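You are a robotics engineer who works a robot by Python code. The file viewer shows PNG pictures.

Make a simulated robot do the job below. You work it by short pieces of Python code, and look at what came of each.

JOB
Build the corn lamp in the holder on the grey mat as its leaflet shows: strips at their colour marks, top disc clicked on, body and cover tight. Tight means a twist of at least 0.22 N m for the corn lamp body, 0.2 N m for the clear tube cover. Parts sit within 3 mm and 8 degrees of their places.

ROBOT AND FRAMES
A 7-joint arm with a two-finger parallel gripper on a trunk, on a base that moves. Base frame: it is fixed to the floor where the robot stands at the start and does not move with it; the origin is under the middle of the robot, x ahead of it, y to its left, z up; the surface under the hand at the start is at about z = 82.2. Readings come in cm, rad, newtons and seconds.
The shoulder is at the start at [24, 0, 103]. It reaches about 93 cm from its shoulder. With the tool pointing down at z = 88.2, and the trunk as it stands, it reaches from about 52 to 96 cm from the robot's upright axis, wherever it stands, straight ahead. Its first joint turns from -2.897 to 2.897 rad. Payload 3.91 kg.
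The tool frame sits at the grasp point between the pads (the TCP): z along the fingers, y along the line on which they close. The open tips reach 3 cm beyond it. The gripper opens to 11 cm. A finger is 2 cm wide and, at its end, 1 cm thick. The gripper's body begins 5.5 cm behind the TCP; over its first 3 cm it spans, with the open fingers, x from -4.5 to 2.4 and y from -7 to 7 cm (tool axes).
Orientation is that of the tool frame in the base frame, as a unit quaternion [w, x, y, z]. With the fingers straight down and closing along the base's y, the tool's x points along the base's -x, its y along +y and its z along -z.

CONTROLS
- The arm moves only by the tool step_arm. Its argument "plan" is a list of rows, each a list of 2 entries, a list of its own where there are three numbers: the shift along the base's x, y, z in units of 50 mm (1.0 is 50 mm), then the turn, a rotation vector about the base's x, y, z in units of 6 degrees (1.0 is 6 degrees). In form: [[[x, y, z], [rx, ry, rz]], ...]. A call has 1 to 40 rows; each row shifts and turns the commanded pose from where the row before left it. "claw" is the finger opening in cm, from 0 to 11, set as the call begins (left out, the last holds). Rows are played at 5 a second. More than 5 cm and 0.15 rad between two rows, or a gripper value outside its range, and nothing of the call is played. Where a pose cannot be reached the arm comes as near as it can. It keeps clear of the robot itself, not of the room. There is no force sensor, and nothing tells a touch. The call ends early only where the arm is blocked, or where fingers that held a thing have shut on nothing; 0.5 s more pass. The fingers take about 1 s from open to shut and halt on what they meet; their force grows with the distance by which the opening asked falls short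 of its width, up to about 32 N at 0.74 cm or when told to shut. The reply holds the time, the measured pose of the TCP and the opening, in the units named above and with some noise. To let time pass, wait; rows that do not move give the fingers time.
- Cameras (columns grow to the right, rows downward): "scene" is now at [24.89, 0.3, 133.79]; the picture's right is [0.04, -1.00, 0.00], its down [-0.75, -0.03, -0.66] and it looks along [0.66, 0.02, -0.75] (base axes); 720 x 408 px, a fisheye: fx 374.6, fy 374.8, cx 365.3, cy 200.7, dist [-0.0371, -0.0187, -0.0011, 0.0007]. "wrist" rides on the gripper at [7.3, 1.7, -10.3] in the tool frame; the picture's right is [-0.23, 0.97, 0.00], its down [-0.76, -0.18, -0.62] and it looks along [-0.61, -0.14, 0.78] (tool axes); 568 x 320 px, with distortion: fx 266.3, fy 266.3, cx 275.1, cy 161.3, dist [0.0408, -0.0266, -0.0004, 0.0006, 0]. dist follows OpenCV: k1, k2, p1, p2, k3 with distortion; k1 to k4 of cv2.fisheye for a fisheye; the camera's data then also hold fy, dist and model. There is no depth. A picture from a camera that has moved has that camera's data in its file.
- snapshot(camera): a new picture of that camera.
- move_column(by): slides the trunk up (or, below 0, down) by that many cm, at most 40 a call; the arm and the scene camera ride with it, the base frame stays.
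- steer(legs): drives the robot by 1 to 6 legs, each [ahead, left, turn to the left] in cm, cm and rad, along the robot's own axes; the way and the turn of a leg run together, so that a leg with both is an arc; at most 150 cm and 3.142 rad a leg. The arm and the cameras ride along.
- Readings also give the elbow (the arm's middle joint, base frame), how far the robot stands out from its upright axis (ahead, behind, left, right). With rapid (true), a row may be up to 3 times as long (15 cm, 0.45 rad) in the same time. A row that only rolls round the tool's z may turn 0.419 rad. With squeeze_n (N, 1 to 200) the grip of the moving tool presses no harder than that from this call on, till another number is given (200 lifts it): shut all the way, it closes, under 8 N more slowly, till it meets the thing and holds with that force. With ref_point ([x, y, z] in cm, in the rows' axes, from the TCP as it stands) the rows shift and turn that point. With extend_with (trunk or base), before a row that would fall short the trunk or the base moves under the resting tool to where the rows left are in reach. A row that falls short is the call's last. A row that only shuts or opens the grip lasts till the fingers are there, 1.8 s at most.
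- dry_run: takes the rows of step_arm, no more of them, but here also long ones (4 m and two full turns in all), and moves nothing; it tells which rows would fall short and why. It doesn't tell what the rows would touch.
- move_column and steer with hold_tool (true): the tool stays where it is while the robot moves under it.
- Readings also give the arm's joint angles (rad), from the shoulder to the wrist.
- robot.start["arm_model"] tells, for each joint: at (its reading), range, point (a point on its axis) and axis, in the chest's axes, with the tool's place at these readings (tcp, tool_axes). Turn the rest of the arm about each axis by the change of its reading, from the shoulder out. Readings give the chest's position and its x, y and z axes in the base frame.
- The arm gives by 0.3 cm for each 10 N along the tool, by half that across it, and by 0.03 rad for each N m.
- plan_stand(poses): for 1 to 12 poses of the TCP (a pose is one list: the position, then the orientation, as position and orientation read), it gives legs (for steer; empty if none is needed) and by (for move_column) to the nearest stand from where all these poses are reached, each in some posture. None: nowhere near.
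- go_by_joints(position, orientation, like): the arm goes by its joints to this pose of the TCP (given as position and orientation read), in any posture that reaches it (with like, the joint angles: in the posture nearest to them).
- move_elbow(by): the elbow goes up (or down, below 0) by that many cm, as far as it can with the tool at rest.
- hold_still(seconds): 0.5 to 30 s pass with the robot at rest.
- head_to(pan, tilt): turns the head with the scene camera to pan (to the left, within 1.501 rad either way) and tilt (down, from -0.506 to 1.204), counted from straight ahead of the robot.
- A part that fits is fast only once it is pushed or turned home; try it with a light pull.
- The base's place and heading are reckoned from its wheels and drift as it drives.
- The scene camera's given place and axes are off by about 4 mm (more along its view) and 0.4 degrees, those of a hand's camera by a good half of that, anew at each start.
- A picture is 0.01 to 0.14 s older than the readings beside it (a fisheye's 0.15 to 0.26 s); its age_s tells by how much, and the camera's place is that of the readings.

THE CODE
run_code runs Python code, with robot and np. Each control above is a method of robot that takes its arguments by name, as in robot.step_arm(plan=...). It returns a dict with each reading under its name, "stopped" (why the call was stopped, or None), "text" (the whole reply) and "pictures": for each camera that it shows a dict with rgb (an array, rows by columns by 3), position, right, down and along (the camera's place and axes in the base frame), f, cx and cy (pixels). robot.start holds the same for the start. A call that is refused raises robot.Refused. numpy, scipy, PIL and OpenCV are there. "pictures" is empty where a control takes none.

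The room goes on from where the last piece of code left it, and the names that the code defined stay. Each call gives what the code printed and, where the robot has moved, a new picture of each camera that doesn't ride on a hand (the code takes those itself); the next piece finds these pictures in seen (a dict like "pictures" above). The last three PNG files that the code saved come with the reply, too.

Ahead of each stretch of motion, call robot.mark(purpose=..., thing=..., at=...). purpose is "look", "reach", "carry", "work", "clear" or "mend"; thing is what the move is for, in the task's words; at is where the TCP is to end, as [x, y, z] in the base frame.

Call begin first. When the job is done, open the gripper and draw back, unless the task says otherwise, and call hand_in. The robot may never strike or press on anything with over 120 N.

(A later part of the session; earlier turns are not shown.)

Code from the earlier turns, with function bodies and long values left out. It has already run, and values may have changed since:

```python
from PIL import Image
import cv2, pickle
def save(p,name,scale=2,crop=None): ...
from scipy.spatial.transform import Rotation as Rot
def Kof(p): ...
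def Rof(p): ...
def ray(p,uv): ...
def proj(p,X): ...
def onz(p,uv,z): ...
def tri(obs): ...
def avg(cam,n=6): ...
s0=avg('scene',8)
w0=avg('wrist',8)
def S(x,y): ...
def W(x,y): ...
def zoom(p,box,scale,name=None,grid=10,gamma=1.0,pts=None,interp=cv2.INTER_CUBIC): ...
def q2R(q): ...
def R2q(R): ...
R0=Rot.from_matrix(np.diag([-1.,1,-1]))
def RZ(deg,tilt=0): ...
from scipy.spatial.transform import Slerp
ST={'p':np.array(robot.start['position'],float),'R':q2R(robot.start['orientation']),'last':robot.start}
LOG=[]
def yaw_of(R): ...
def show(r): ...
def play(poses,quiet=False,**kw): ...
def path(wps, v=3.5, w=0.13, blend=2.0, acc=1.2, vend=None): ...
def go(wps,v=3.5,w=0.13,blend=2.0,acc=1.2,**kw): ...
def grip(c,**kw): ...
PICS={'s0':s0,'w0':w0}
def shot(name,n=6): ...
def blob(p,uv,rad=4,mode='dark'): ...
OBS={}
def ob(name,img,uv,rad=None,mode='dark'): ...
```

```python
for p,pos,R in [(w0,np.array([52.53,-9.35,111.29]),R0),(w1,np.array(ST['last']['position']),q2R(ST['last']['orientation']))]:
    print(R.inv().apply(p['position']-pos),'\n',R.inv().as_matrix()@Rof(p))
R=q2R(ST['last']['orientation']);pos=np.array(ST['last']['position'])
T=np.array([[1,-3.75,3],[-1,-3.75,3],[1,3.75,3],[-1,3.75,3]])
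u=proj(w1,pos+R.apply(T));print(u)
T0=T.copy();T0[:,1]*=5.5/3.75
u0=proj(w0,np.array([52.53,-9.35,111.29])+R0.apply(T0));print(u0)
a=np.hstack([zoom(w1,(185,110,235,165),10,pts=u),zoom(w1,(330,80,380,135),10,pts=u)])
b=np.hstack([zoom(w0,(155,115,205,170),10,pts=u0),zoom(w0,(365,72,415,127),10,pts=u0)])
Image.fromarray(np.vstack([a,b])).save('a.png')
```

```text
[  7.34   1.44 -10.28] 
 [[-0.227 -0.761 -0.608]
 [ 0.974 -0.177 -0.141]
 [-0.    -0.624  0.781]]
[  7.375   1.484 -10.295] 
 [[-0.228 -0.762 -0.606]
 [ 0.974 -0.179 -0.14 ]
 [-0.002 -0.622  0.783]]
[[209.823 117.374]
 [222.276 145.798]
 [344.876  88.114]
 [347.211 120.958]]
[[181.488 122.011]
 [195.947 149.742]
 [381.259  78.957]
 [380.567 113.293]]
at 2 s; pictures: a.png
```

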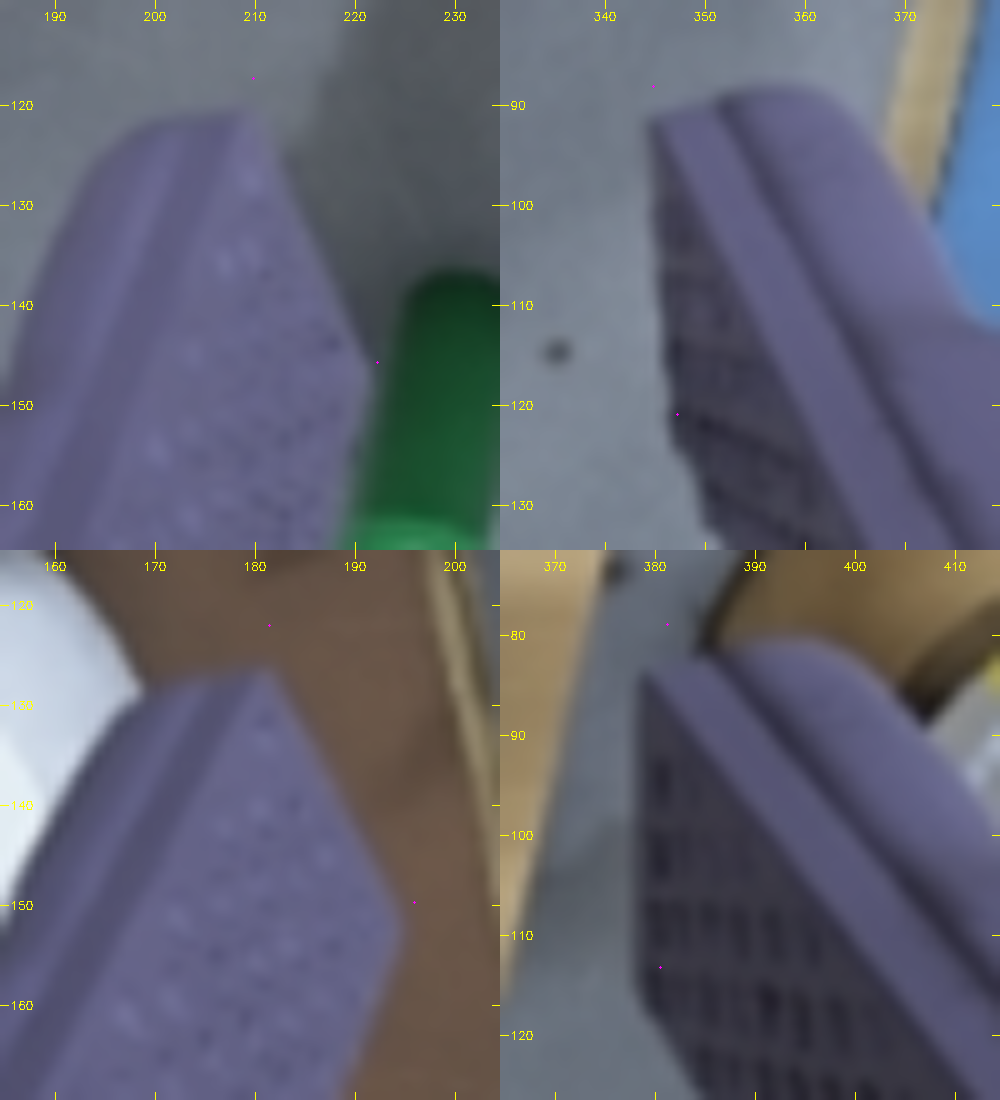

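```python
from scipy.optimize import least_squares
from scipy.sparse import lil_matrix
MG={'t':np.array([7.355,1.46,-10.285]),'R':R0.inv()*Rot.from_matrix(Rof(w0))}
def toolpose(p):
    Rc=Rot.from_matrix(Rof(p));Rt=Rc*MG['R'].inv();return p['position']-Rt.apply(MG['t']),Rt
FING=[(7.5,1,-1,(209.7,120.2)),(7.5,-1,-1,(222.2,147.6)),(7.5,1,1,(344.2,91.2)),(7.5,-1,1,(346.6,123)),(11,1,-1,(181.2,125.8)),(11,-1,-1,(195.2,152.3)),(11,1,1,(378.4,83)),(11,-1,1,(378.1,116))]
OBS['d1'].pop('w0');ob('d1','w0',W(730,95),2.5);OBS['d1'].pop('s0')
CAL={'w':np.zeros(6),'s':np.zeros(6),'img':{}};LM={}
def corr(p,d):
    q=dict(p);Rc=Rot.from_matrix(Rof(p));q['position']=p['position']+Rc.apply(d[:3]);M=(Rc*Rot.from_rotvec(d[3:])).as_matrix();q['right'],q['down'],q['along']=M.T;return q
def C(name): return corr(PICS[name],CAL[name[0]]+CAL['img'].get(name,0))
def toolcam():
    q=dict(w0);q['position']=MG['t'];q['right'],q['down'],q['along']=MG['R'].as_matrix().T;return q
def BA(sp=0.02,sr=0.0007,verbose=True,usefing=True):
    names=[k for k,o in OBS.items() if len(o)>=2];imgs=sorted({i for k in names for i in OBS[k]})
    X0=[tri([(C(i),u) for i,u in OBS[k].items()])[0] for k in names]
    x0=np.r_[CAL['w'],CAL['s'],1,3,np.zeros(6*len(imgs)),np.ravel(X0)];ni=len(imgs)
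    idx={i:[j for j,k in enumerate(names) if i in OBS[k]] for i in imgs};U={i:np.array([OBS[names[j]][i] for j in idx[i]]) for i in imgs}
    def f(x,parts=False):
        X=x[14+6*ni:].reshape(-1,3);D=x[14:14+6*ni].reshape(-1,6);res={}
        for n,i in enumerate(imgs):
            q=corr(PICS[i],(x[:6] if i[0]=='w' else x[6:12])+D[n]);res[i]=(proj(q,X[idx[i]])-U[i]).ravel()/0.25
        q=corr(toolcam(),x[:6]);res['fing']=(proj(q,[[a*x[12],b*o/2,x[13]] for o,a,b,u in FING])-np.array([u for *_,u in FING])).ravel()/(0.6 if usefing else 600)
        res['prior']=np.r_[x[:3]/0.2,x[3:6]/0.004,x[6:9]/0.4,x[9:12]/0.007,(x[12]-1)/.05,(x[13]-3)/.07,(D/np.r_[[sp]*3,[sr]*3]).ravel()]
        for grp in ['sc','bm']:
            z=np.array([X[j,2] for j,k in enumerate(names) if k.startswith(grp)]);res['flat'+grp]=(z-z.mean())/.02
        return res if parts else np.concatenate(list(res.values()))
    s=least_squares(f,x0,loss='soft_l1',f_scale=2,x_scale='jac');x=s.x
    CAL['w']=x[:6];CAL['s']=x[6:12];CAL['img']={i:x[14+6*n:20+6*n] for n,i in enumerate(imgs)}
    for j,k in enumerate(names): LM[k]=x[14+6*ni:].reshape(-1,3)[j]
    sd=np.sqrt(np.diag(np.linalg.inv(s.jac.T@s.jac)))
    print('w',x[:3],np.degrees(x[3:6]),'sd',sd[:3],np.degrees(sd[3:6]));print('s',x[6:9],np.degrees(x[9:12]),'fing',x[12:14])
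    rs=f(x,True);print({k:round(float(np.sqrt(np.mean(v**2))),2) for k,v in rs.items()})
    for i in imgs:
        e=np.linalg.norm(rs[i].reshape(-1,2),axis=1)*.25
        for j,v in zip(idx[i],e):
            if v>1: print('  outlier',i,names[j],round(v,1))
    if verbose:
        for j,k in enumerate(names): print(k,LM[k],sd[14+6*ni+3*j:][:3])
BA()
for n,uv in enumerate([(287.3,80),(303.3,97),(295.5,117),(274,121.7),(257.5,107),(263.7,86)]): ob('bm%d'%n,'w1',uv,10,['orange','yellow'][n%2])
m=onz(C('w1'),[OBS['bm%d'%n]['w1'] for n in range(6)],LM['bm0'][2]);c=m.mean(0);print(c,np.degrees(np.arctan2(*(m-c)[:,[1,0]].T)),np.linalg.norm(m-c,axis=1))
h=onz(C('w1'),[(273,71),(304.8,80),(310,109.3),(286.6,128.8),(258,121.5),(248.7,94.5)],LM['bm0'][2]);c=h.mean(0);print(c,np.degrees(np.arctan2(*(h-c)[:,[1,0]].T)),np.linalg.norm(h-c,axis=1))
print('holder',np.mean([LM[k] for k in LM if k[:2]=='sc'],0))
```

```text
w [ 0.025 -0.077 -0.095] [ 0.334  0.122 -0.047] sd [0.039 0.06  0.063] [0.174 0.127 0.1  ]
s [-0.065 -0.081 -0.087] [-0.473 -0.184  0.135] fing [0.978 3.006]
{'s0': 0.57, 'w0': 18.05, 'w1': 0.64, 'fing': 0.53, 'prior': 0.48, 'flatsc': 0.13, 'flatbm': 0.49}
  outlier w0 d1 22.1
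scFR [58.831 -4.867 83.952] [0.072 0.065 0.114]
scFL [60.442  2.376 83.949] [0.066 0.056 0.115]
scBR [66.054 -6.45  83.956] [0.081 0.071 0.115]
scBL [67.667  0.777 83.955] [0.078 0.06  0.116]
d1 [63.213  2.885 78.159] [0.093 0.071 0.182]
d2 [75.056  0.599 81.767] [0.108 0.071 0.167]
d3 [85.923 -2.081 81.666] [0.16  0.086 0.197]
drv [76.568 -0.968 88.196] [0.099 0.064 0.145]
bm0 [63.941  9.508 97.089] [0.051 0.029 0.118]
bm1 [65.269 10.245 97.082] [0.057 0.031 0.12 ]
bm5 [63.885  8.018 97.105] [0.052 0.031 0.119]
disc [ 70.931 -10.508  83.323] [0.095 0.083 0.145]
[65.234  8.734 97.089] [ 149.145   88.966   29.415  -30.994  -91.094 -150.971] [1.512 1.522 1.517 1.52  1.525 1.515]
[65.235  8.739 97.089] [ 178.09   119.456   60.505   -1.359  -60.805 -119.031] [2.071 2.1   2.064 2.083 2.085 2.086]
holder [63.248 -2.041 83.953]
at 2 s; pictures: none, as the robot has not moved
```

```python
OBS['d1'].pop('w0');BA(verbose=False)
from scipy.ndimage import map_coordinates, gaussian_filter
def circ(c,r,n=60,a0=0,a1=360):
    a=np.radians(np.linspace(a0,a1,n,endpoint=False));return np.c_[c[0]+r*np.cos(a),c[1]+r*np.sin(a),np.full(n,c[2])]
def feat(p,mode):
    a=p['rgb'].astype(float)
    return {'gray':a.mean(2),'red':a[...,0]-(a[...,1]+a[...,2])/2,'green':a[...,1]-(a[...,0]+a[...,2])/2,'orange':a[...,0]-a[...,2],'blue':a[...,2]}[mode]
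def edges(p,u,nrm,sign,rng=2.5,mode='gray',thr=4):
    f=feat(p,mode);t=np.arange(-rng,rng+.01,.1);out=[]
    for k,(a,n) in enumerate(zip(u,nrm)):
        if not(3<a[0]<f.shape[1]-4 and 3<a[1]<f.shape[0]-4): continue
        g=lambda o:map_coordinates(f,[a[1]+n[1]*(t+o),a[0]+n[0]*(t+o)],order=1)
        d=(g(.6)-g(-.6))/1.2;d=d*sign if sign else abs(d);j=d.argmax()
        if d[j]>thr and 2<j<len(t)-3:
            w=np.clip(d-.6*d[j],0,None)*(abs(t-t[j])<1.5);out.append((k,a+n*(w*t).sum()/w.sum()))
    return out
def fitcirc(views,c,r,sign,mode='gray',fixz=False,fixr=False,rng=2.5,thr=4):
    x=np.r_[c,r].astype(float);x00=x.copy()
    for it in range(3):
        E=[]
        for v in views:
            nm,a0,a1=(v,0,360) if isinstance(v,str) else v
            p=C(nm);u=proj(p,circ(x[:3],x[3],60,a0,a1));t=np.gradient(u,axis=0);n=np.c_[t[:,1],-t[:,0]];n/=np.linalg.norm(n,axis=1)[:,None]
            n*=np.sign(((u-proj(p,x[:3]))*n).sum(1))[:,None]
            e=edges(p,u,n,sign,rng if it==0 else min(rng,1.8),mode,thr)
            if e: k=[a for a,b in e];E.append((p,a0,a1,k,np.array([b for a,b in e]),n[k]))
        def f(x): return np.r_[np.concatenate([((proj(p,circ(x[:3],x[3],60,a0,a1))[k]-e)*n).sum(1) for p,a0,a1,k,e,n in E]),(x[2]-x00[2])*(1e3 if fixz else 1e-2),(x[3]-x00[3])*(1e3 if fixr else 1e-2)]
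        s=least_squares(f,x,loss='cauchy',f_scale=.3);x=s.x
    print('circle',x,'n',len(s.fun),'med',np.median(abs(s.fun)).round(2));return x
h=fitcirc(['w0','w1'],(63.25,-2.04,87.6),2.05,-1)
h2=fitcirc(['w0','w1','s0'],(63.25,-2.04,87.3),1.45,1)
col=fitcirc([('w0',160,240),('w1',110,250)],(65.235,8.735,89.8),2.35,1)
print(toolpose(w1)[0],yaw_of(toolpose(w1)[1]),toolpose(w0)[0])
P=np.vstack([circ(h[:3],h[3]),circ(h2[:3],h2[3]),circ(col[:3],col[3])])
zoom(w1,(130,0,330,140),6,'a.png',pts=proj(C('w1'),P));zoom(s0,(290,135,430,260),7,'b.png',pts=proj(C('s0'),P))
for uv in [(326,237)]: print(onz(C('s0'),uv,82))
print(tri([(C('w1'),(271.7,63.8)),(C('w0'),(467.3,114.7)),(C('s0'),(318,169.3))]))
print(tri([(C('w1'),(288,22)),(C('w0'),(442.5,78)),(C('s0'),(313.7,209.3))]))
```

```text
w [ 0.005 -0.086 -0.099] [ 0.294  0.19  -0.024] sd [0.04  0.06  0.063] [0.171 0.128 0.101]
s [-0.035 -0.082 -0.058] [-0.444 -0.233  0.155] fing [0.979 3.005]
{'s0': 0.59, 'w0': 0.78, 'w1': 0.44, 'fing': 0.52, 'prior': 0.52, 'flatsc': 0.14, 'flatbm': 0.46}
circle [63.294 -2.006 87.327  2.014] n 117 med 0.11
circle [63.272 -1.976 86.983  1.369] n 179 med 0.15
circle [65.109  8.762 89.838  2.432] n 113 med 0.11
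[ 65.064   8.632 102.859] -1.6540443038374577 [ 52.545  -9.37  111.285]
[61.25   8.662 82.   ]
(array([62.98 ,  8.773, 96.345]), [array([0.1, 0.1]), array([ 0.2, -0. ]), array([0.1, 0.1])])
(array([62.666, 10.276, 87.671]), [array([0.4, 0. ]), array([ 0. , -0.4]), array([ 0.2, -0.2])])
at 2 s; pictures: a.png, b.png
```

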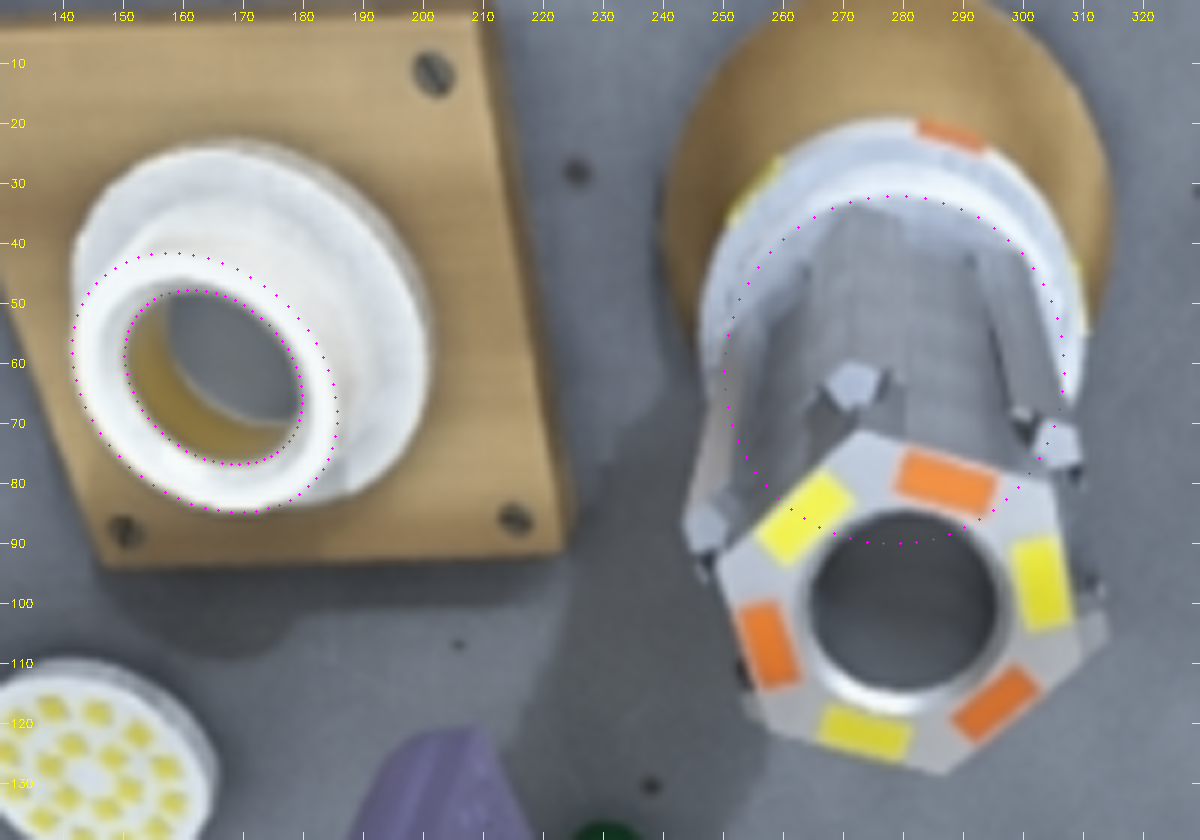

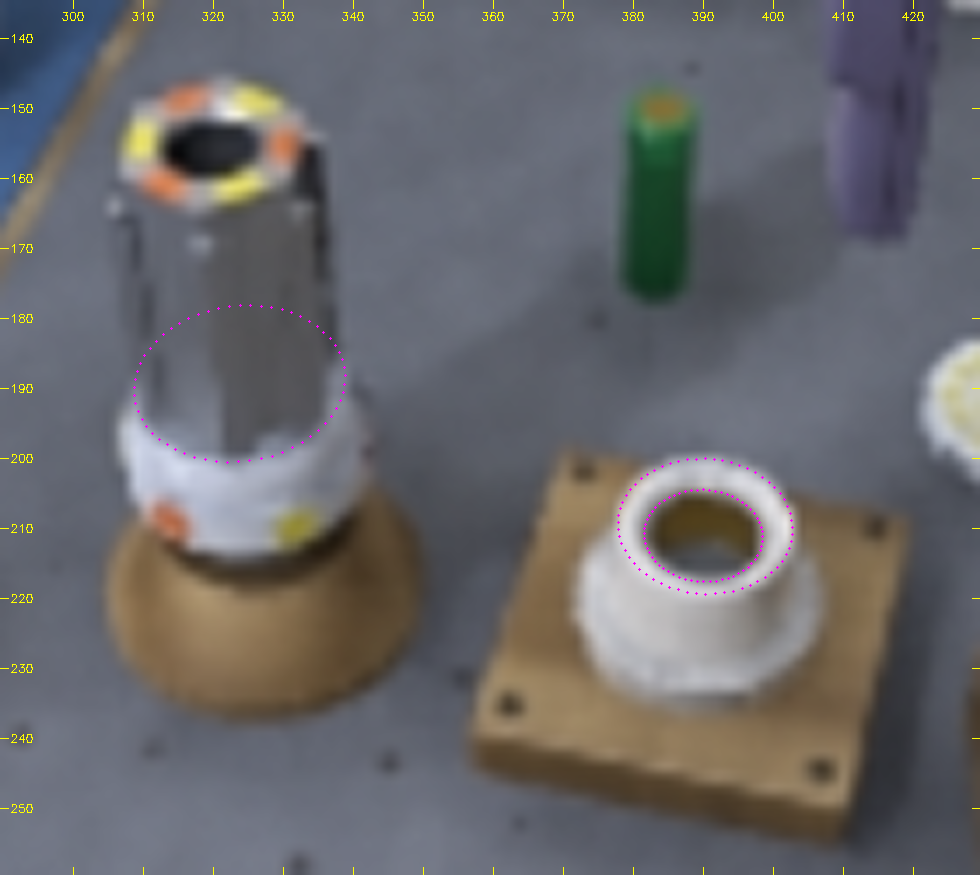

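```python
robot.mark(purpose='reach',thing='corn lamp body',at=[65.23,8.73,95.0])
r=go([((65.25,8.62,95.1),RZ(-0.9))],claw=6.0,v=2.5)
r=grip(0,squeeze_n=12)
shot('w2');shot('s2')
print(toolpose(w2)[0],yaw_of(toolpose(w2)[1]))
zoom(w2,(130,0,430,240),4,'a.png',grid=20)
```

```text
t 4.1 pos [65.25  8.6  95.06] cmd [65.25  8.62 95.1 ] yaw -1.15 rot err deg [ 0.001  0.115 -0.246] open 6.0 stopped None
   j [ 0.859  1.847 -1.396  2.03  -1.243  1.6   -1.922] trunk [-54.5, 13.7] base [-0.21, 0.11, 0.001]
t 6.2 pos [65.23  8.63 95.11] cmd [65.25  8.62 95.1 ] yaw -1.15 rot err deg [ 0.115  0.114 -0.246] open 4.34 stopped None
   j [ 0.859  1.847 -1.395  2.03  -1.243  1.6   -1.922] trunk [-54.5, 13.7] base [-0.21, 0.11, 0.001]
[65.188  8.592 95.258] -1.088793122758946
at 6 s; pictures: scene, a.png
```

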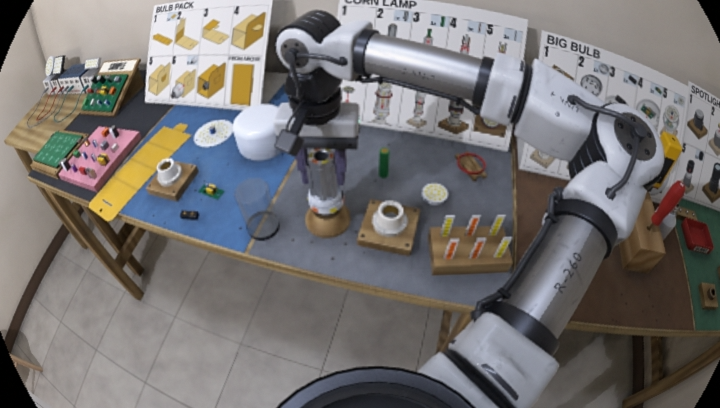

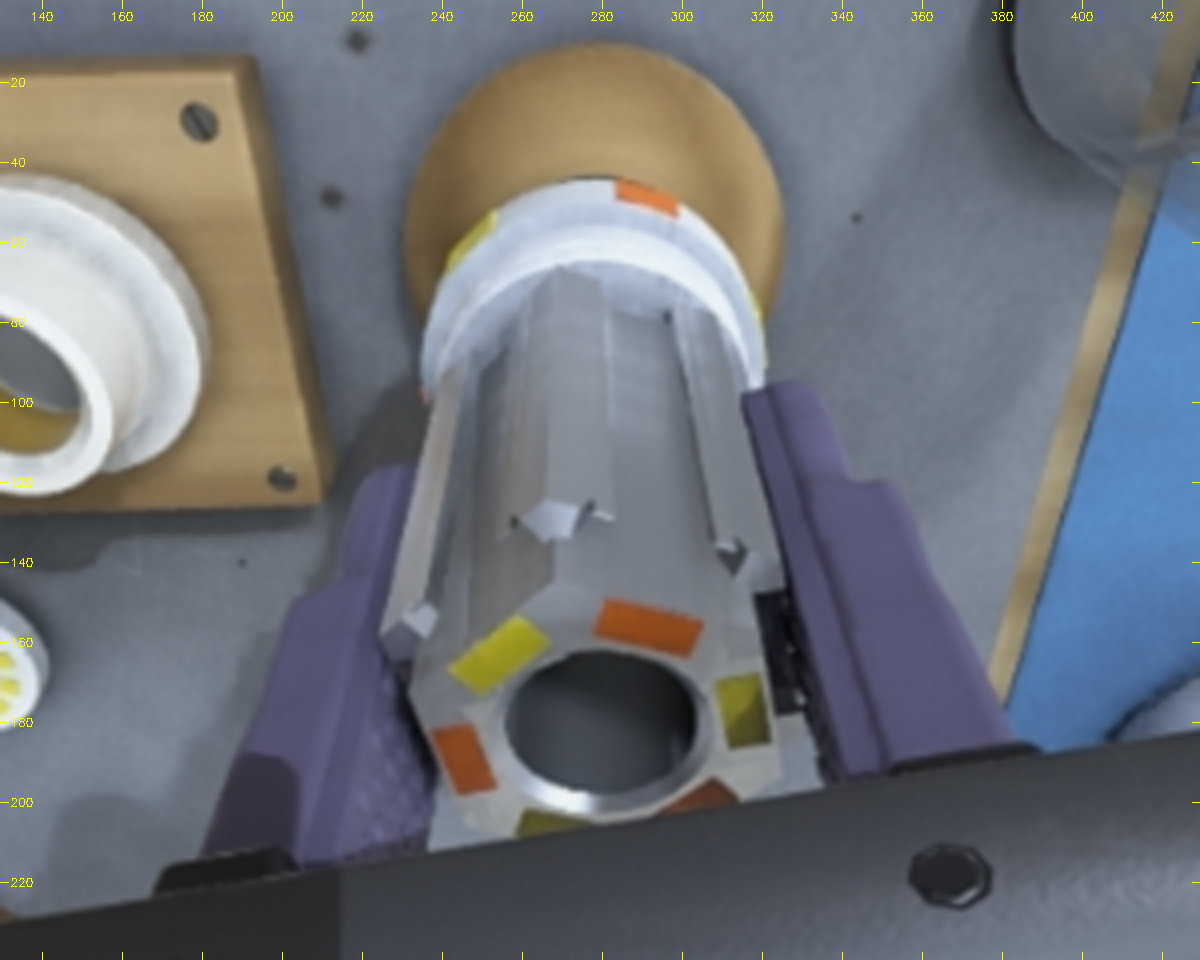

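```python
zoom(s2,(330,0,540,80),6,'a.png',grid=0)
RAD={'sc':0.42,'d':0.33}
def auto(img,keys=None,tol=4,skip=()):
    p=C(img);got=[]
    for k in (keys or [k for k in LM if k[:2]=='sc' or (k[0]=='d' and k[1].isdigit())]):
        if k in skip: continue
        if np.dot(LM[k]-p['position'],p['along'])<0.6*np.linalg.norm(LM[k]-p['position']): continue
        u=proj(p,LM[k]);H,Wd=p['rgb'].shape[:2]
        rad=max(2.5,np.linalg.norm(proj(p,circ(LM[k],RAD['sc' if k[0]=='s' else 'd'],12))-u,axis=1).max())
        if not(rad<u[0]<Wd-rad-1 and rad<u[1]<H-rad-1): continue
        if img[0]=='w' and u[1]>250-0.158*u[0]-8 and 50<u[0]<540: continue
        try: v=blob(p,u,rad+1.5);v=blob(p,v,rad)
        except Exception: continue
        g=p['rgb'].mean(2);yy,xx=np.mgrid[:H,:Wd];d=np.hypot(xx-v[0],yy-v[1]);ring=g[(d>rad)&(d<rad+1.5)];con=np.median(ring)-g[d<1.5].mean()
        if np.linalg.norm(v-u)<tol and con>7 and ring.std()<con*.3: OBS[k][img]=v;got.append((k,np.round(v-u,1).tolist()))
    print(img,got)
ob('d1','w2',(212.3,49),4.5);LM['d1']=tri([(C(i),u) for i,u in OBS['d1'].items()])[0]
for k,i,uv in [('d4','w2',(219,9.5)),('d5','w2',(343.7,54)),('d6','w2',(190,140)),('d7','w1',(335,114.7)),('d8','w0',W(807,56)),('d9','w0',W(913,82)),('d10','w0',W(862,91)),('d11','w0',W(730,95)),('d12','w0',W(408,27))]:
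    LM[k]=onz(C(i),ob(k,i,uv,3.5),81.85)
for i in ['w0','w1','w2','s0']: auto(i)
BA(sp=0.1,sr=0.002)
for i in CAL['img']: print(i,Rof(PICS[i])@CAL['img'][i][:3],CAL['img'][i][3:])
```

```text
w0 [('scFR', [-0.0, 0.2]), ('scFL', [-0.1, 0.1]), ('scBR', [-0.0, 0.1]), ('scBL', [-0.1, -0.1]), ('d2', [0.1, 0.1]), ('d4', [0.7, -0.5]), ('d8', [-0.0, 0.0]), ('d9', [-0.0, -0.0]), ('d10', [-0.0, 0.0]), ('d12', [-0.0, 0.0])]
w1 [('scFR', [0.0, -0.1]), ('scFL', [0.1, -0.1]), ('scBR', [-0.0, -0.2]), ('scBL', [-0.1, -0.0]), ('d1', [-0.2, -0.2]), ('d2', [0.0, -0.1]), ('d3', [-0.0, 0.1]), ('d5', [0.0, -1.4]), ('d6', [0.2, -1.4]), ('d7', [0.0, -0.0])]
w2 [('scFR', [-0.6, 1.9]), ('scFL', [-0.3, 1.7]), ('scBL', [-0.3, 1.5]), ('d1', [0.3, 0.2]), ('d4', [0.0, -0.0]), ('d5', [-0.0, 0.0]), ('d6', [-0.0, 0.0])]
s0 [('scFR', [0.0, 0.2]), ('scFL', [-0.0, 0.1]), ('scBR', [-0.0, -0.2]), ('d2', [0.1, 0.0]), ('d3', [-0.0, 0.1]), ('d4', [-0.8, 0.3]), ('d8', [-0.1, 0.2]), ('d9', [-0.2, -0.1]), ('d10', [0.1, -0.0]), ('d12', [0.3, 0.8])]
w [ 0.019 -0.134 -0.111] [0.105 0.125 0.11 ] sd [0.047 0.061 0.063] [0.172 0.157 0.117]
s [-0.164 -0.021  0.101] [-0.261 -0.086  0.212] fing [0.98  2.999]
{'s0': 0.56, 'w0': 0.62, 'w1': 0.37, 'w2': 0.13, 'fing': 0.41, 'prior': 0.35, 'flatsc': 0.21, 'flatbm': 0.42}
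scFR [58.912 -4.813 84.113] [0.093 0.095 0.186]
scFL [60.525  2.401 84.112] [0.093 0.078 0.187]
scBR [66.104 -6.409 84.12 ] [0.117 0.102 0.188]
scBL [67.724  0.782 84.122] [0.12  0.084 0.188]
d1 [62.781  3.64  82.008] [0.134 0.14  0.488]
d2 [75.08   0.598 82.002] [0.171 0.096 0.237]
d3 [85.908 -2.095 81.935] [0.256 0.116 0.267]
drv [76.561 -0.97  88.404] [0.167 0.092 0.197]
bm0 [63.939  9.482 97.259] [0.094 0.07  0.147]
bm1 [65.261 10.21  97.254] [0.101 0.072 0.148]
bm5 [63.881  8.003 97.273] [0.094 0.068 0.147]
disc [ 70.966 -10.475  83.491] [0.146 0.124 0.218]
d4 [60.228  5.265 82.059] [0.097 0.081 0.208]
d5 [65.83  14.242 82.287] [0.194 0.123 0.548]
d6 [70.657 -2.112 82.112] [0.196 0.171 0.364]
d8 [57.242  7.202 81.983] [0.112 0.095 0.249]
d9 [60.631 14.376 82.001] [0.128 0.119 0.256]
d10 [60.371 10.978 82.097] [0.125 0.106 0.253]
d12 [ 49.459 -18.418  81.715] [0.113 0.158 0.295]
s0 [ 0.005  0.01  -0.004] [-0. -0.  0.]
w0 [-0.028  0.024  0.016] [0.001 0.001 0.   ]
w1 [ 0.038 -0.036  0.027] [-0.001  0.    -0.001]
w2 [-0.014  0.001 -0.038] [ 0. -0.  0.]
at 6 s; pictures: a.png
```

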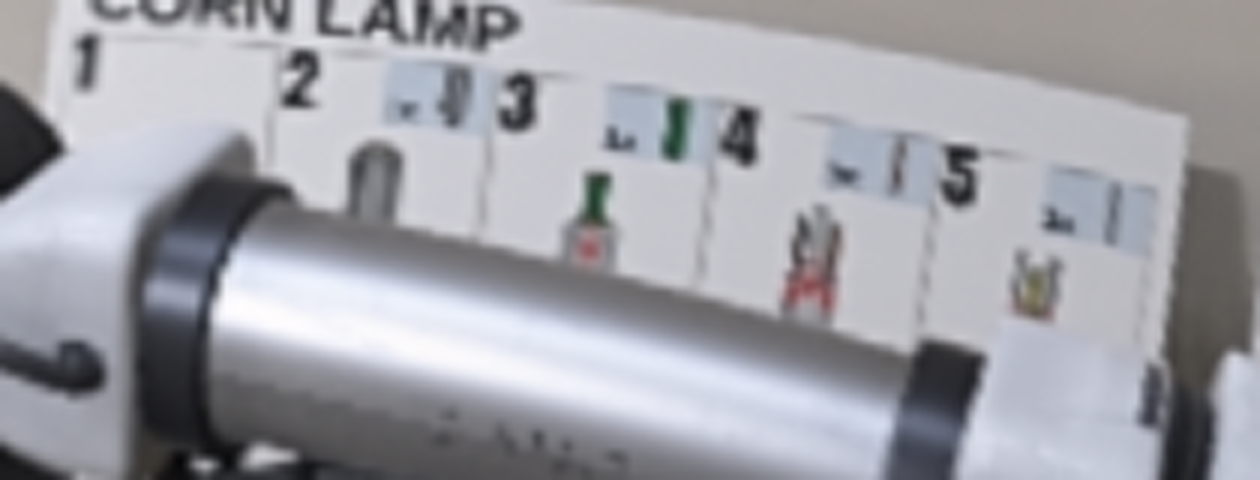

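```python
s2b=avg('scene',24)
a=zoom(s2b,(415,10,530,65),11,grid=0)
hsv=cv2.cvtColor(a,cv2.COLOR_RGB2LAB).astype(float);hsv[...,1:]=128+(hsv[...,1:]-np.median(hsv[...,1:],axis=(0,1)))*3
b=cv2.cvtColor(np.clip(hsv,0,255).astype(np.uint8),cv2.COLOR_LAB2RGB)
Image.fromarray(np.vstack([a,b])).save('a.png')
def TC(): return corr(toolcam(),CAL['w'])
tc=TC()
U=[blob(w2,uv,rad,m) for uv,rad,m in [((291.7,156.5),17,'orange'),((253.8,163),16,'yellow'),((245.5,189),13,'orange'),((315,177),12,'yellow')]]
def hexfit(p,U,idx,x0,r=1.512,sgn=1):
    def f(x):
        a=np.radians(x[3]-sgn*60*np.array(idx));return (proj(p,np.c_[x[0]+r*np.cos(a),x[1]+r*np.sin(a),np.full(len(a),x[2])])-U).ravel()
    s=least_squares(f,x0);return s.x,np.abs(s.fun).max()
print(hexfit(tc,np.array(U),[0,5,4,1],[0,0,-2,30],sgn=-1))
print(hexfit(C('w2'),np.array(U),[0,5,4,1],[65,8.7,97.2,150]))
print(hexfit(C('w1'),np.array([OBS['bm%d'%n]['w1'] for n in range(6)]),range(6),[65,8.7,97.2,150]))
h=fitcirc(['w0','w1','w2'],(63.25,-2.04,87.5),2.02,-1)
```

```text
(array([-0.185, -0.045, -1.896, 29.294]), np.float64(0.9808950895007627))
(array([ 65.376,   8.534,  97.105, 149.494]), np.float64(0.9851986850005972))
(array([ 65.245,   8.707,  97.212, 148.97 ]), np.float64(0.08664245393799774))
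circle [63.339 -2.009 87.451  2.009] n 177 med 0.09
at 6 s; pictures: a.png
```

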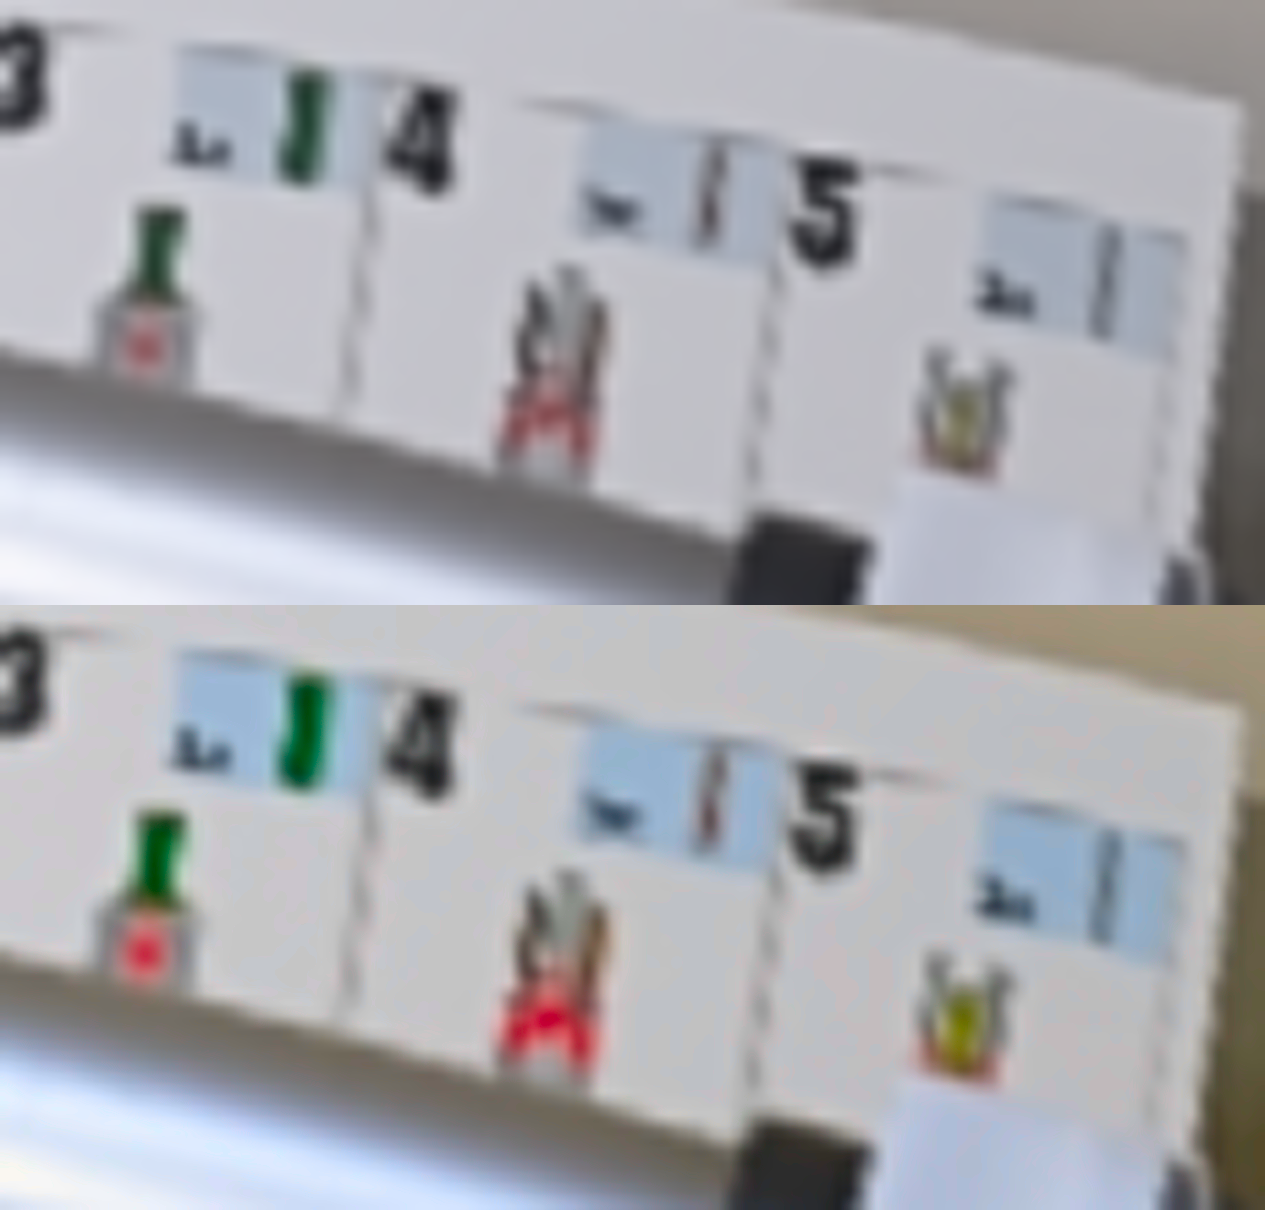

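```python
robot.mark(purpose='carry',thing='corn lamp body',at=[63.33,-2.01,101.3])
r=go([((65.25,8.62,99.5),RZ(-0.9),2.0),((65.2,8.3,102.8),RZ(4)),((63.33,-2.0,102.6),RZ(43)),((63.33,-2.0,101.4),RZ(43))],v=3,w=0.14,blend=1.5)
shot('w3');shot('s3')
print(toolpose(w3)[0],yaw_of(toolpose(w3)[1]))
zoom(w3,(0,0,568,260),2.4,'a.png',grid=50);zoom(s3,(340,110,450,260),7,'b.png')
```

```text
t 8.9 pos [ 63.33  -2.07 101.38] cmd [ 63.33  -2.   101.4 ] yaw 42.92 rot err deg [-0.278 -0.233 -0.078] open 4.34 stopped None
   j [ 1.114  1.798 -1.18   2.039 -1.189  1.805 -2.875] trunk [-54.5, 13.7] base [-0.21, 0.11, 0.001]
[ 63.266  -1.936 101.545] 42.97445711526956
at 9 s; pictures: scene, a.png, b.png
```

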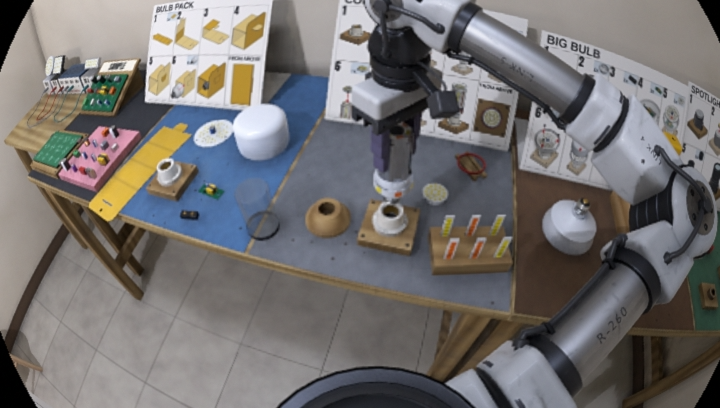

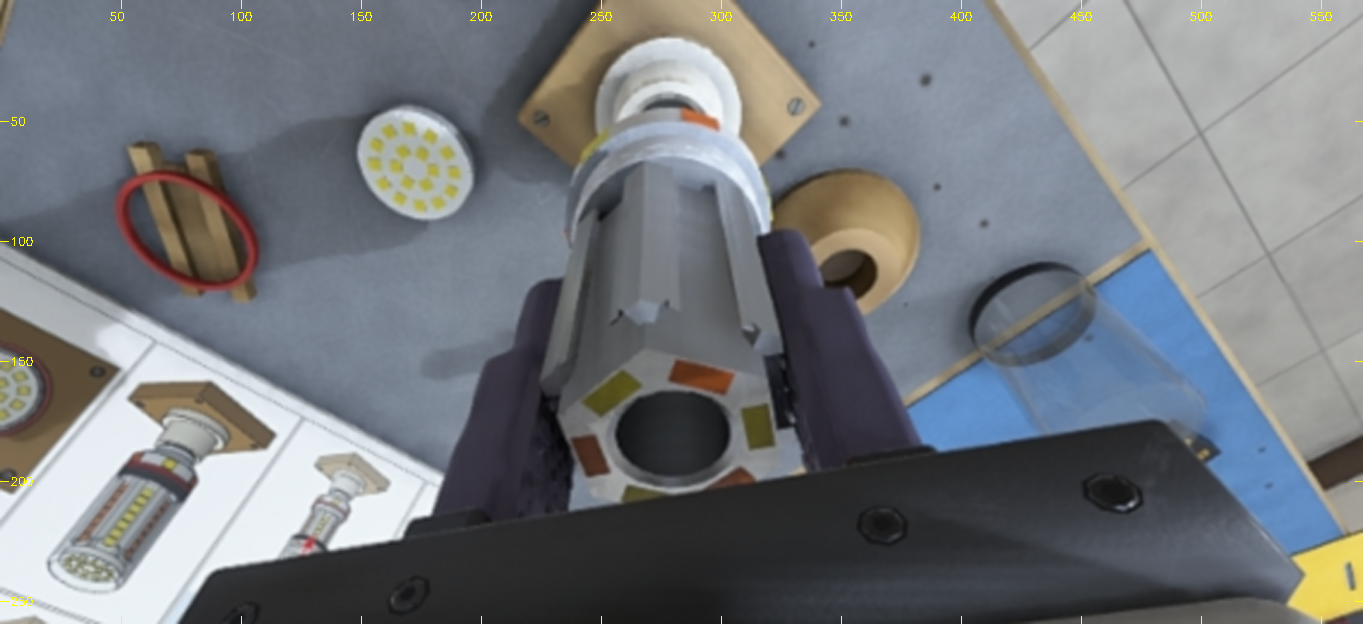

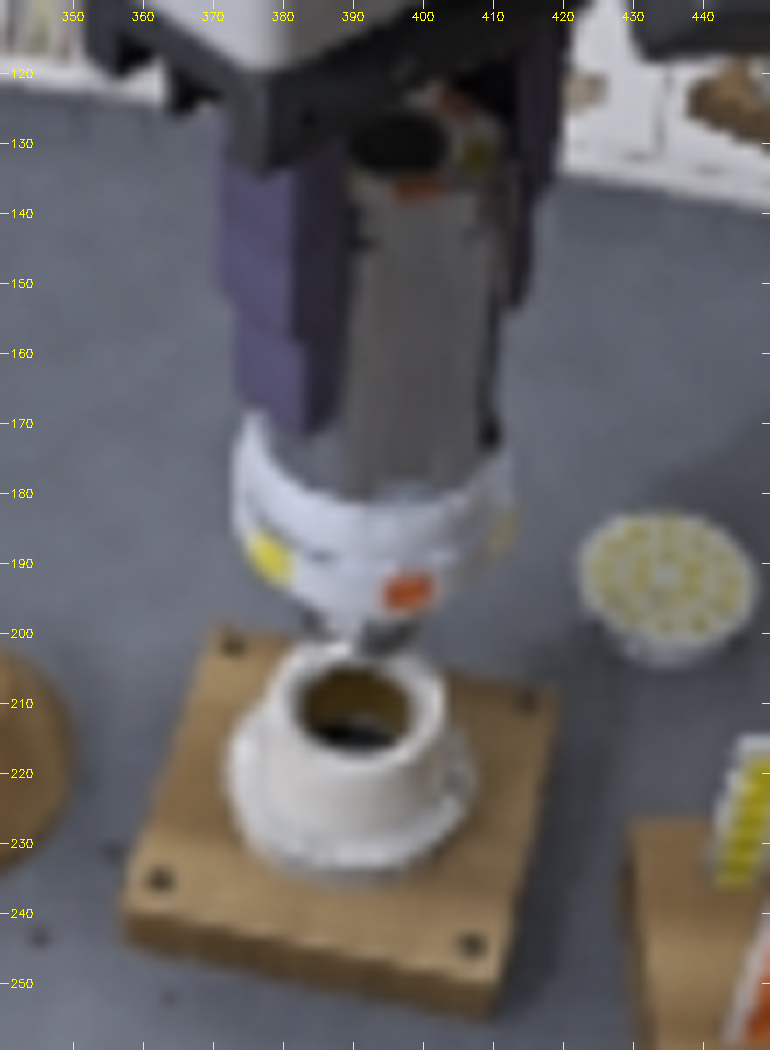

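```python
auto('w3');ob('disc','w3',(172.5,69.5),3,'bright');
BA(sp=0.07,sr=0.0015,verbose=False)
h=fitcirc(['w0','w1','w2'],(63.3,-2.0,87.5),2.02,-1);print(np.mean([LM[k] for k in LM if k[:2]=='sc'],0))
def cblob(p,uv,rad):
    a=p['rgb'].astype(float);f=(a[...,0]-a[...,2])/(a[...,0]+a[...,2]+10)
    u=np.array(uv,float);yy,xx=np.mgrid[:f.shape[0],:f.shape[1]]
    for it in range(5):
        d=np.hypot(xx-u[0],yy-u[1]);m=d<=rad;bg=np.median(f[(d>rad)&(d<=rad+1.5)]);pk=np.percentile(f[m],92);wt=np.clip(f-bg-0.3*(pk-bg),0,0.3*(pk-bg))*m
        u=np.array([(wt*xx).sum(),(wt*yy).sum()])/wt.sum()
    return u
tc=TC()
for w in ['w2','w3']:
    U=np.array([cblob(PICS[w],uv,rad) for uv,rad in [((291.7,156.5),17),((253.8,163),16),((245.5,189),13),((315,177),12)]])
    print(U.ravel(),hexfit(tc,U,[0,5,4,1],[0,0,-2,30],sgn=-1));x,_=hexfit(C(w),U,[0,5,4,1],np.r_[PICS[w]['cmd'][0]+[0,0,2],150+yaw_of(PICS[w]['cmd'][1])]);print(x)
    y=yaw_of(PICS[w]['cmd'][1])
    col=fitcirc([(w,115+y,225+y)],x[:3]-[0,0,7.25],2.43,1,fixz=True)
x1=hexfit(C('w1'),np.array([OBS['bm%d'%n]['w1'] for n in range(6)]),range(6),[65,8.7,97.2,150])[0];print(x1)
col=fitcirc([('w0',160,240),('w1',110,250)],(65.235,8.735,89.9),2.43,1)
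col=fitcirc([('w1',110,250)],x1[:3]-[0,0,7.25],2.43,1,fixz=True)
P=np.vstack([circ(x[:3]-[0,0,d],r_,30) for d,r_ in [(0,1.0),(7.25,2.43),(9.9,2.95),(14.2,1.3)]]+[circ(h[:3],h[3])])
zoom(s3,(360,120,430,230),10,'a.png',pts=proj(C('s3'),P));zoom(w3,(220,0,340,110),9,'b.png',pts=proj(C('w3'),P))
a=zoom(w3,(0,130,180,260),6,grid=0);Image.fromarray(a[::-1,::-1]).save('c.png')
```

```text
w3 [('scFL', [1.2, -1.3]), ('scBR', [1.7, -0.8]), ('d4', [1.4, -1.0]), ('d8', [1.8, -1.3]), ('d9', [1.5, -1.1]), ('d10', [1.4, -0.9]), ('d11', [1.8, -0.5])]
w [ 0.008 -0.141 -0.118] [0.077 0.156 0.121] sd [0.043 0.057 0.063] [0.147 0.139 0.112]
s [-0.168 -0.017  0.151] [-0.263 -0.112  0.198] fing [0.981 2.998]
{'s0': 0.59, 'w0': 0.66, 'w1': 0.45, 'w2': 0.16, 'w3': 0.67, 'fing': 0.41, 'prior': 0.49, 'flatsc': 0.37, 'flatbm': 0.41}
circle [63.294 -1.982 87.508  2.005] n 176 med 0.09
[63.269 -1.978 84.179]
[291.538 156.513 254.462 163.316 245.506 189.234 315.166 176.86 ] (array([-0.117, -0.035, -2.   , 29.974]), np.float64(0.3696191243635951))
[ 65.274   8.548  97.229 148.832]
circle [65.119  8.612 89.979  2.424] n 62 med 0.1
[291.861 156.701 254.552 163.334 245.52  189.223 315.437 177.291] (array([-0.103, -0.029, -2.03 , 30.326]), np.float64(0.2867722298139199))
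[ 63.456  -1.909 103.557 192.684]
circle [63.396 -1.972 96.307  2.455] n 62 med 0.08
[ 65.205   8.711  97.223 148.999]
circle [65.091  8.74  90.002  2.407] n 115 med 0.11
circle [65.117  8.734 89.973  2.426] n 55 med 0.08
at 9 s; pictures: a.png, b.png, c.png
```

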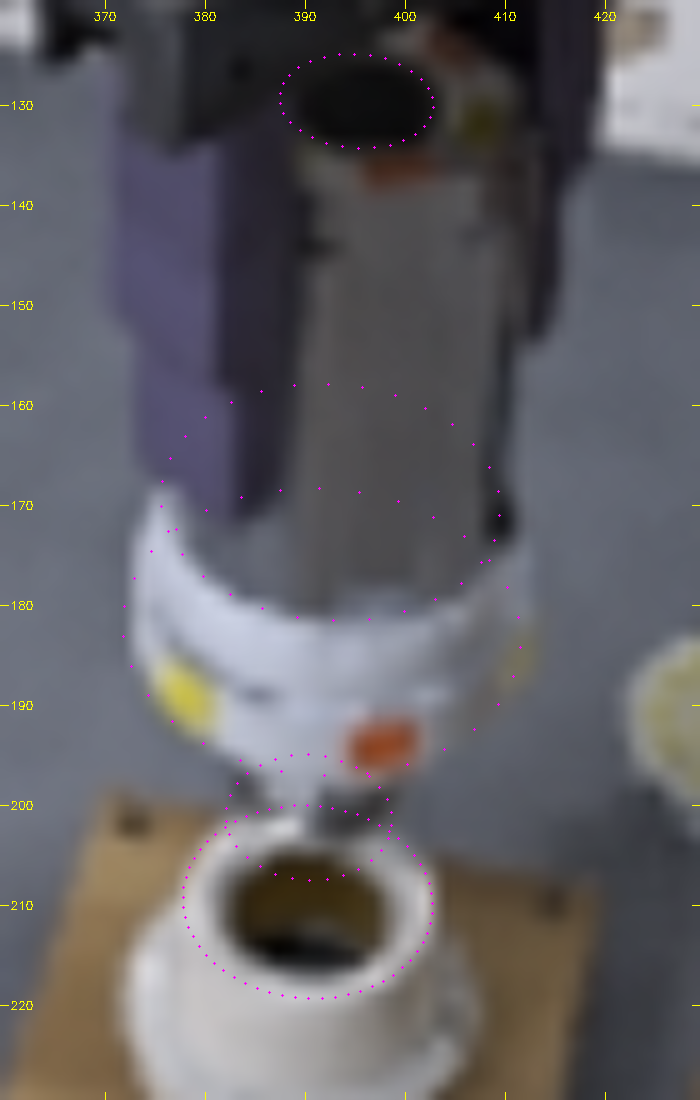

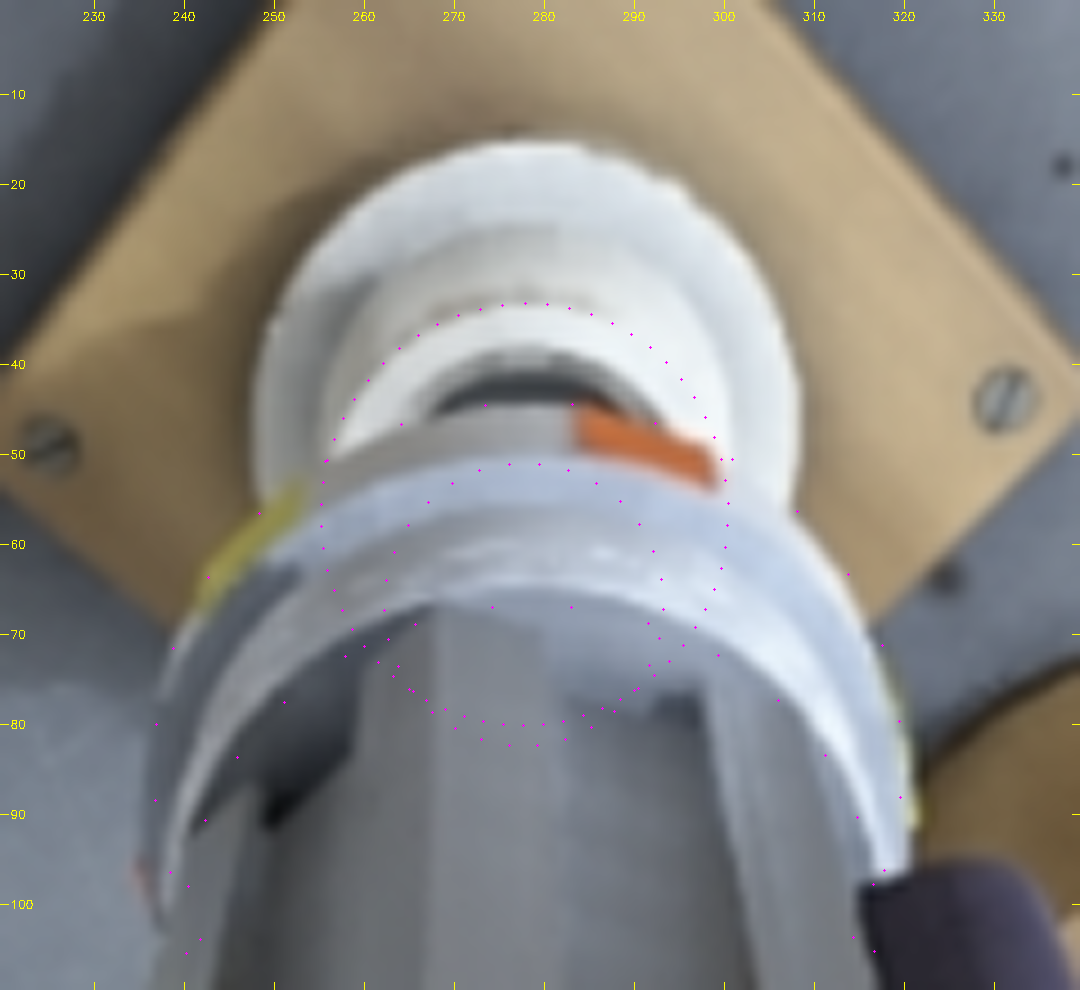

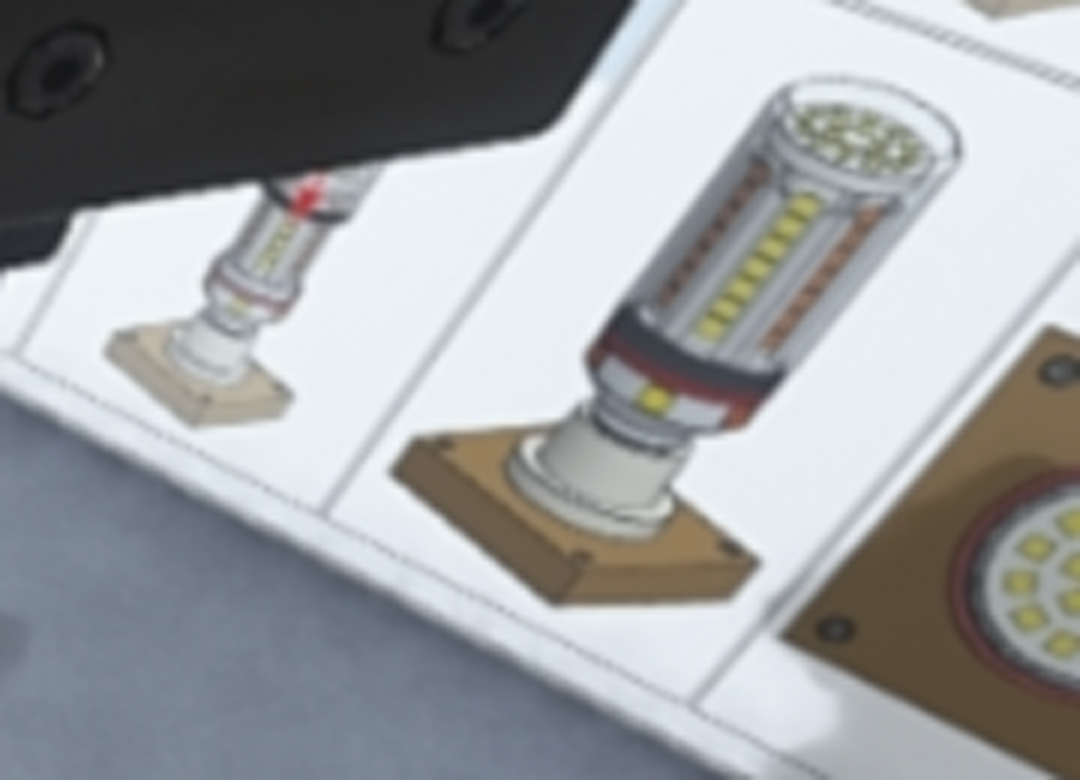

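```python
for z in [84.6,84.9,85.2,85.5]:
    q=onz(C('w1'),[(157.3,55),(161,64),(168,69),(175,70)],z);print(z,np.linalg.norm(q[:,:2]-[63.28,-1.98],axis=1))
st=fitcirc([('w3',200,330),'s3'],(65.1,8.7,85.3),1.4,1,rng=4)
zoom(w3,(315,60,400,140),10,'a.png',pts=proj(C('w3'),np.vstack([circ(st[:3],st[3]),circ([st[0],st[1],82.2],st[3])])),gamma=.6)
```

```text
84.6 [1.6   1.745 1.703 1.574]
84.9 [1.474 1.586 1.552 1.461]
85.2 [1.355 1.427 1.404 1.356]
85.5 [1.244 1.269 1.258 1.261]
circle [65.146  8.697 85.234  1.406] n 103 med 0.09
at 9 s; pictures: a.png
```

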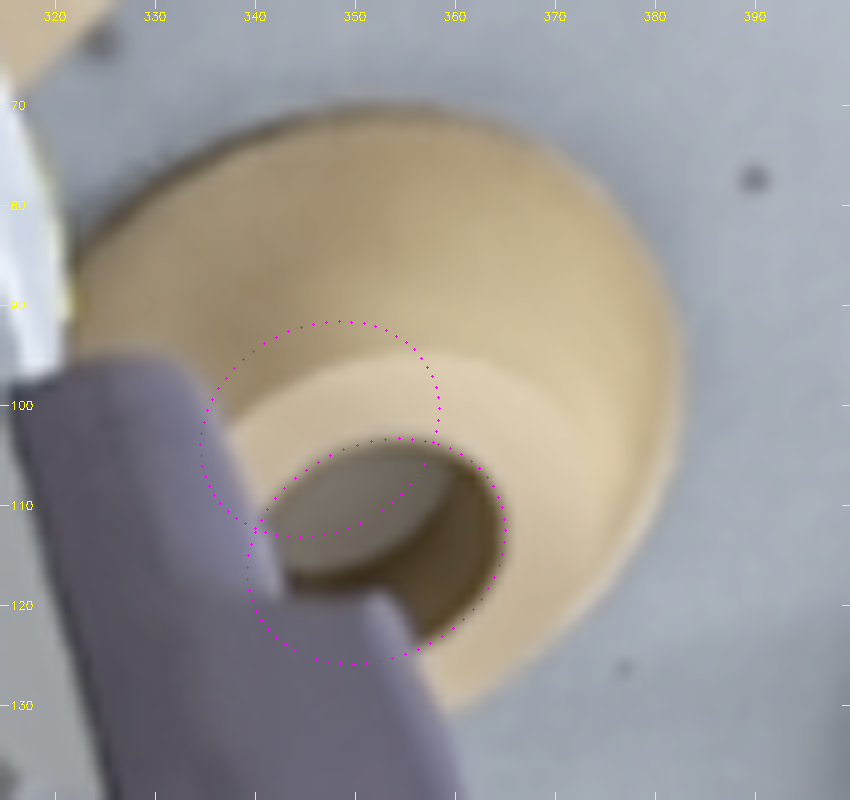

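```python
robot.mark(purpose='carry',thing='corn lamp body',at=[63.26,-1.99,97.7])
r=go([((63.26,-1.98,100.3),RZ(43),1.0),((63.26,-1.99,97.65),RZ(43),0.6)],acc=.5)
def inhand(w):
    U=np.array([cblob(PICS[w],uv,rad) for uv,rad in [((291.7,156.5),17),((253.8,163),16),((245.5,189),13),((315,177),12)]])
    print(w,'tool',toolpose(PICS[w])[0],'yaw %.2f'%yaw_of(toolpose(PICS[w])[1]),'in hand',*hexfit(TC(),U,[0,5,4,1],[0,0,-2,30],sgn=-1),'world',hexfit(C(w),U,[0,5,4,1],np.r_[PICS[w]['cmd'][0]+[0,0,2],150+yaw_of(PICS[w]['cmd'][1])])[0])
shot('w4');shot('s4');inhand('w4');auto('w4')
zoom(s4,(340,110,450,260),6,'b.png')
```

```text
t 10.8 pos [63.24 -2.03 98.18] cmd [63.26 -1.99 97.65] yaw 42.92 rot err deg [ 0.233 -0.278 -0.078] open 4.34 stopped None
   j [ 1.124  1.747 -1.237  2.087 -1.248  1.763 -2.864] trunk [-54.5, 13.7] base [-0.21, 0.11, 0.001]
w4 tool [63.219 -1.92  98.079] yaw 42.78 in hand [-0.123 -0.027 -2.013 30.11 ] 0.3714122870981953 world [ 63.318  -1.862 100.095 192.68 ]
w4 [('scFL', [0.0, -0.5]), ('d4', [-0.2, -0.3]), ('d8', [-0.3, -0.1]), ('d9', [-0.6, -0.4]), ('d10', [-0.5, -0.3]), ('d11', [-0.0, -0.0])]
at 11 s; pictures: scene, b.png
```

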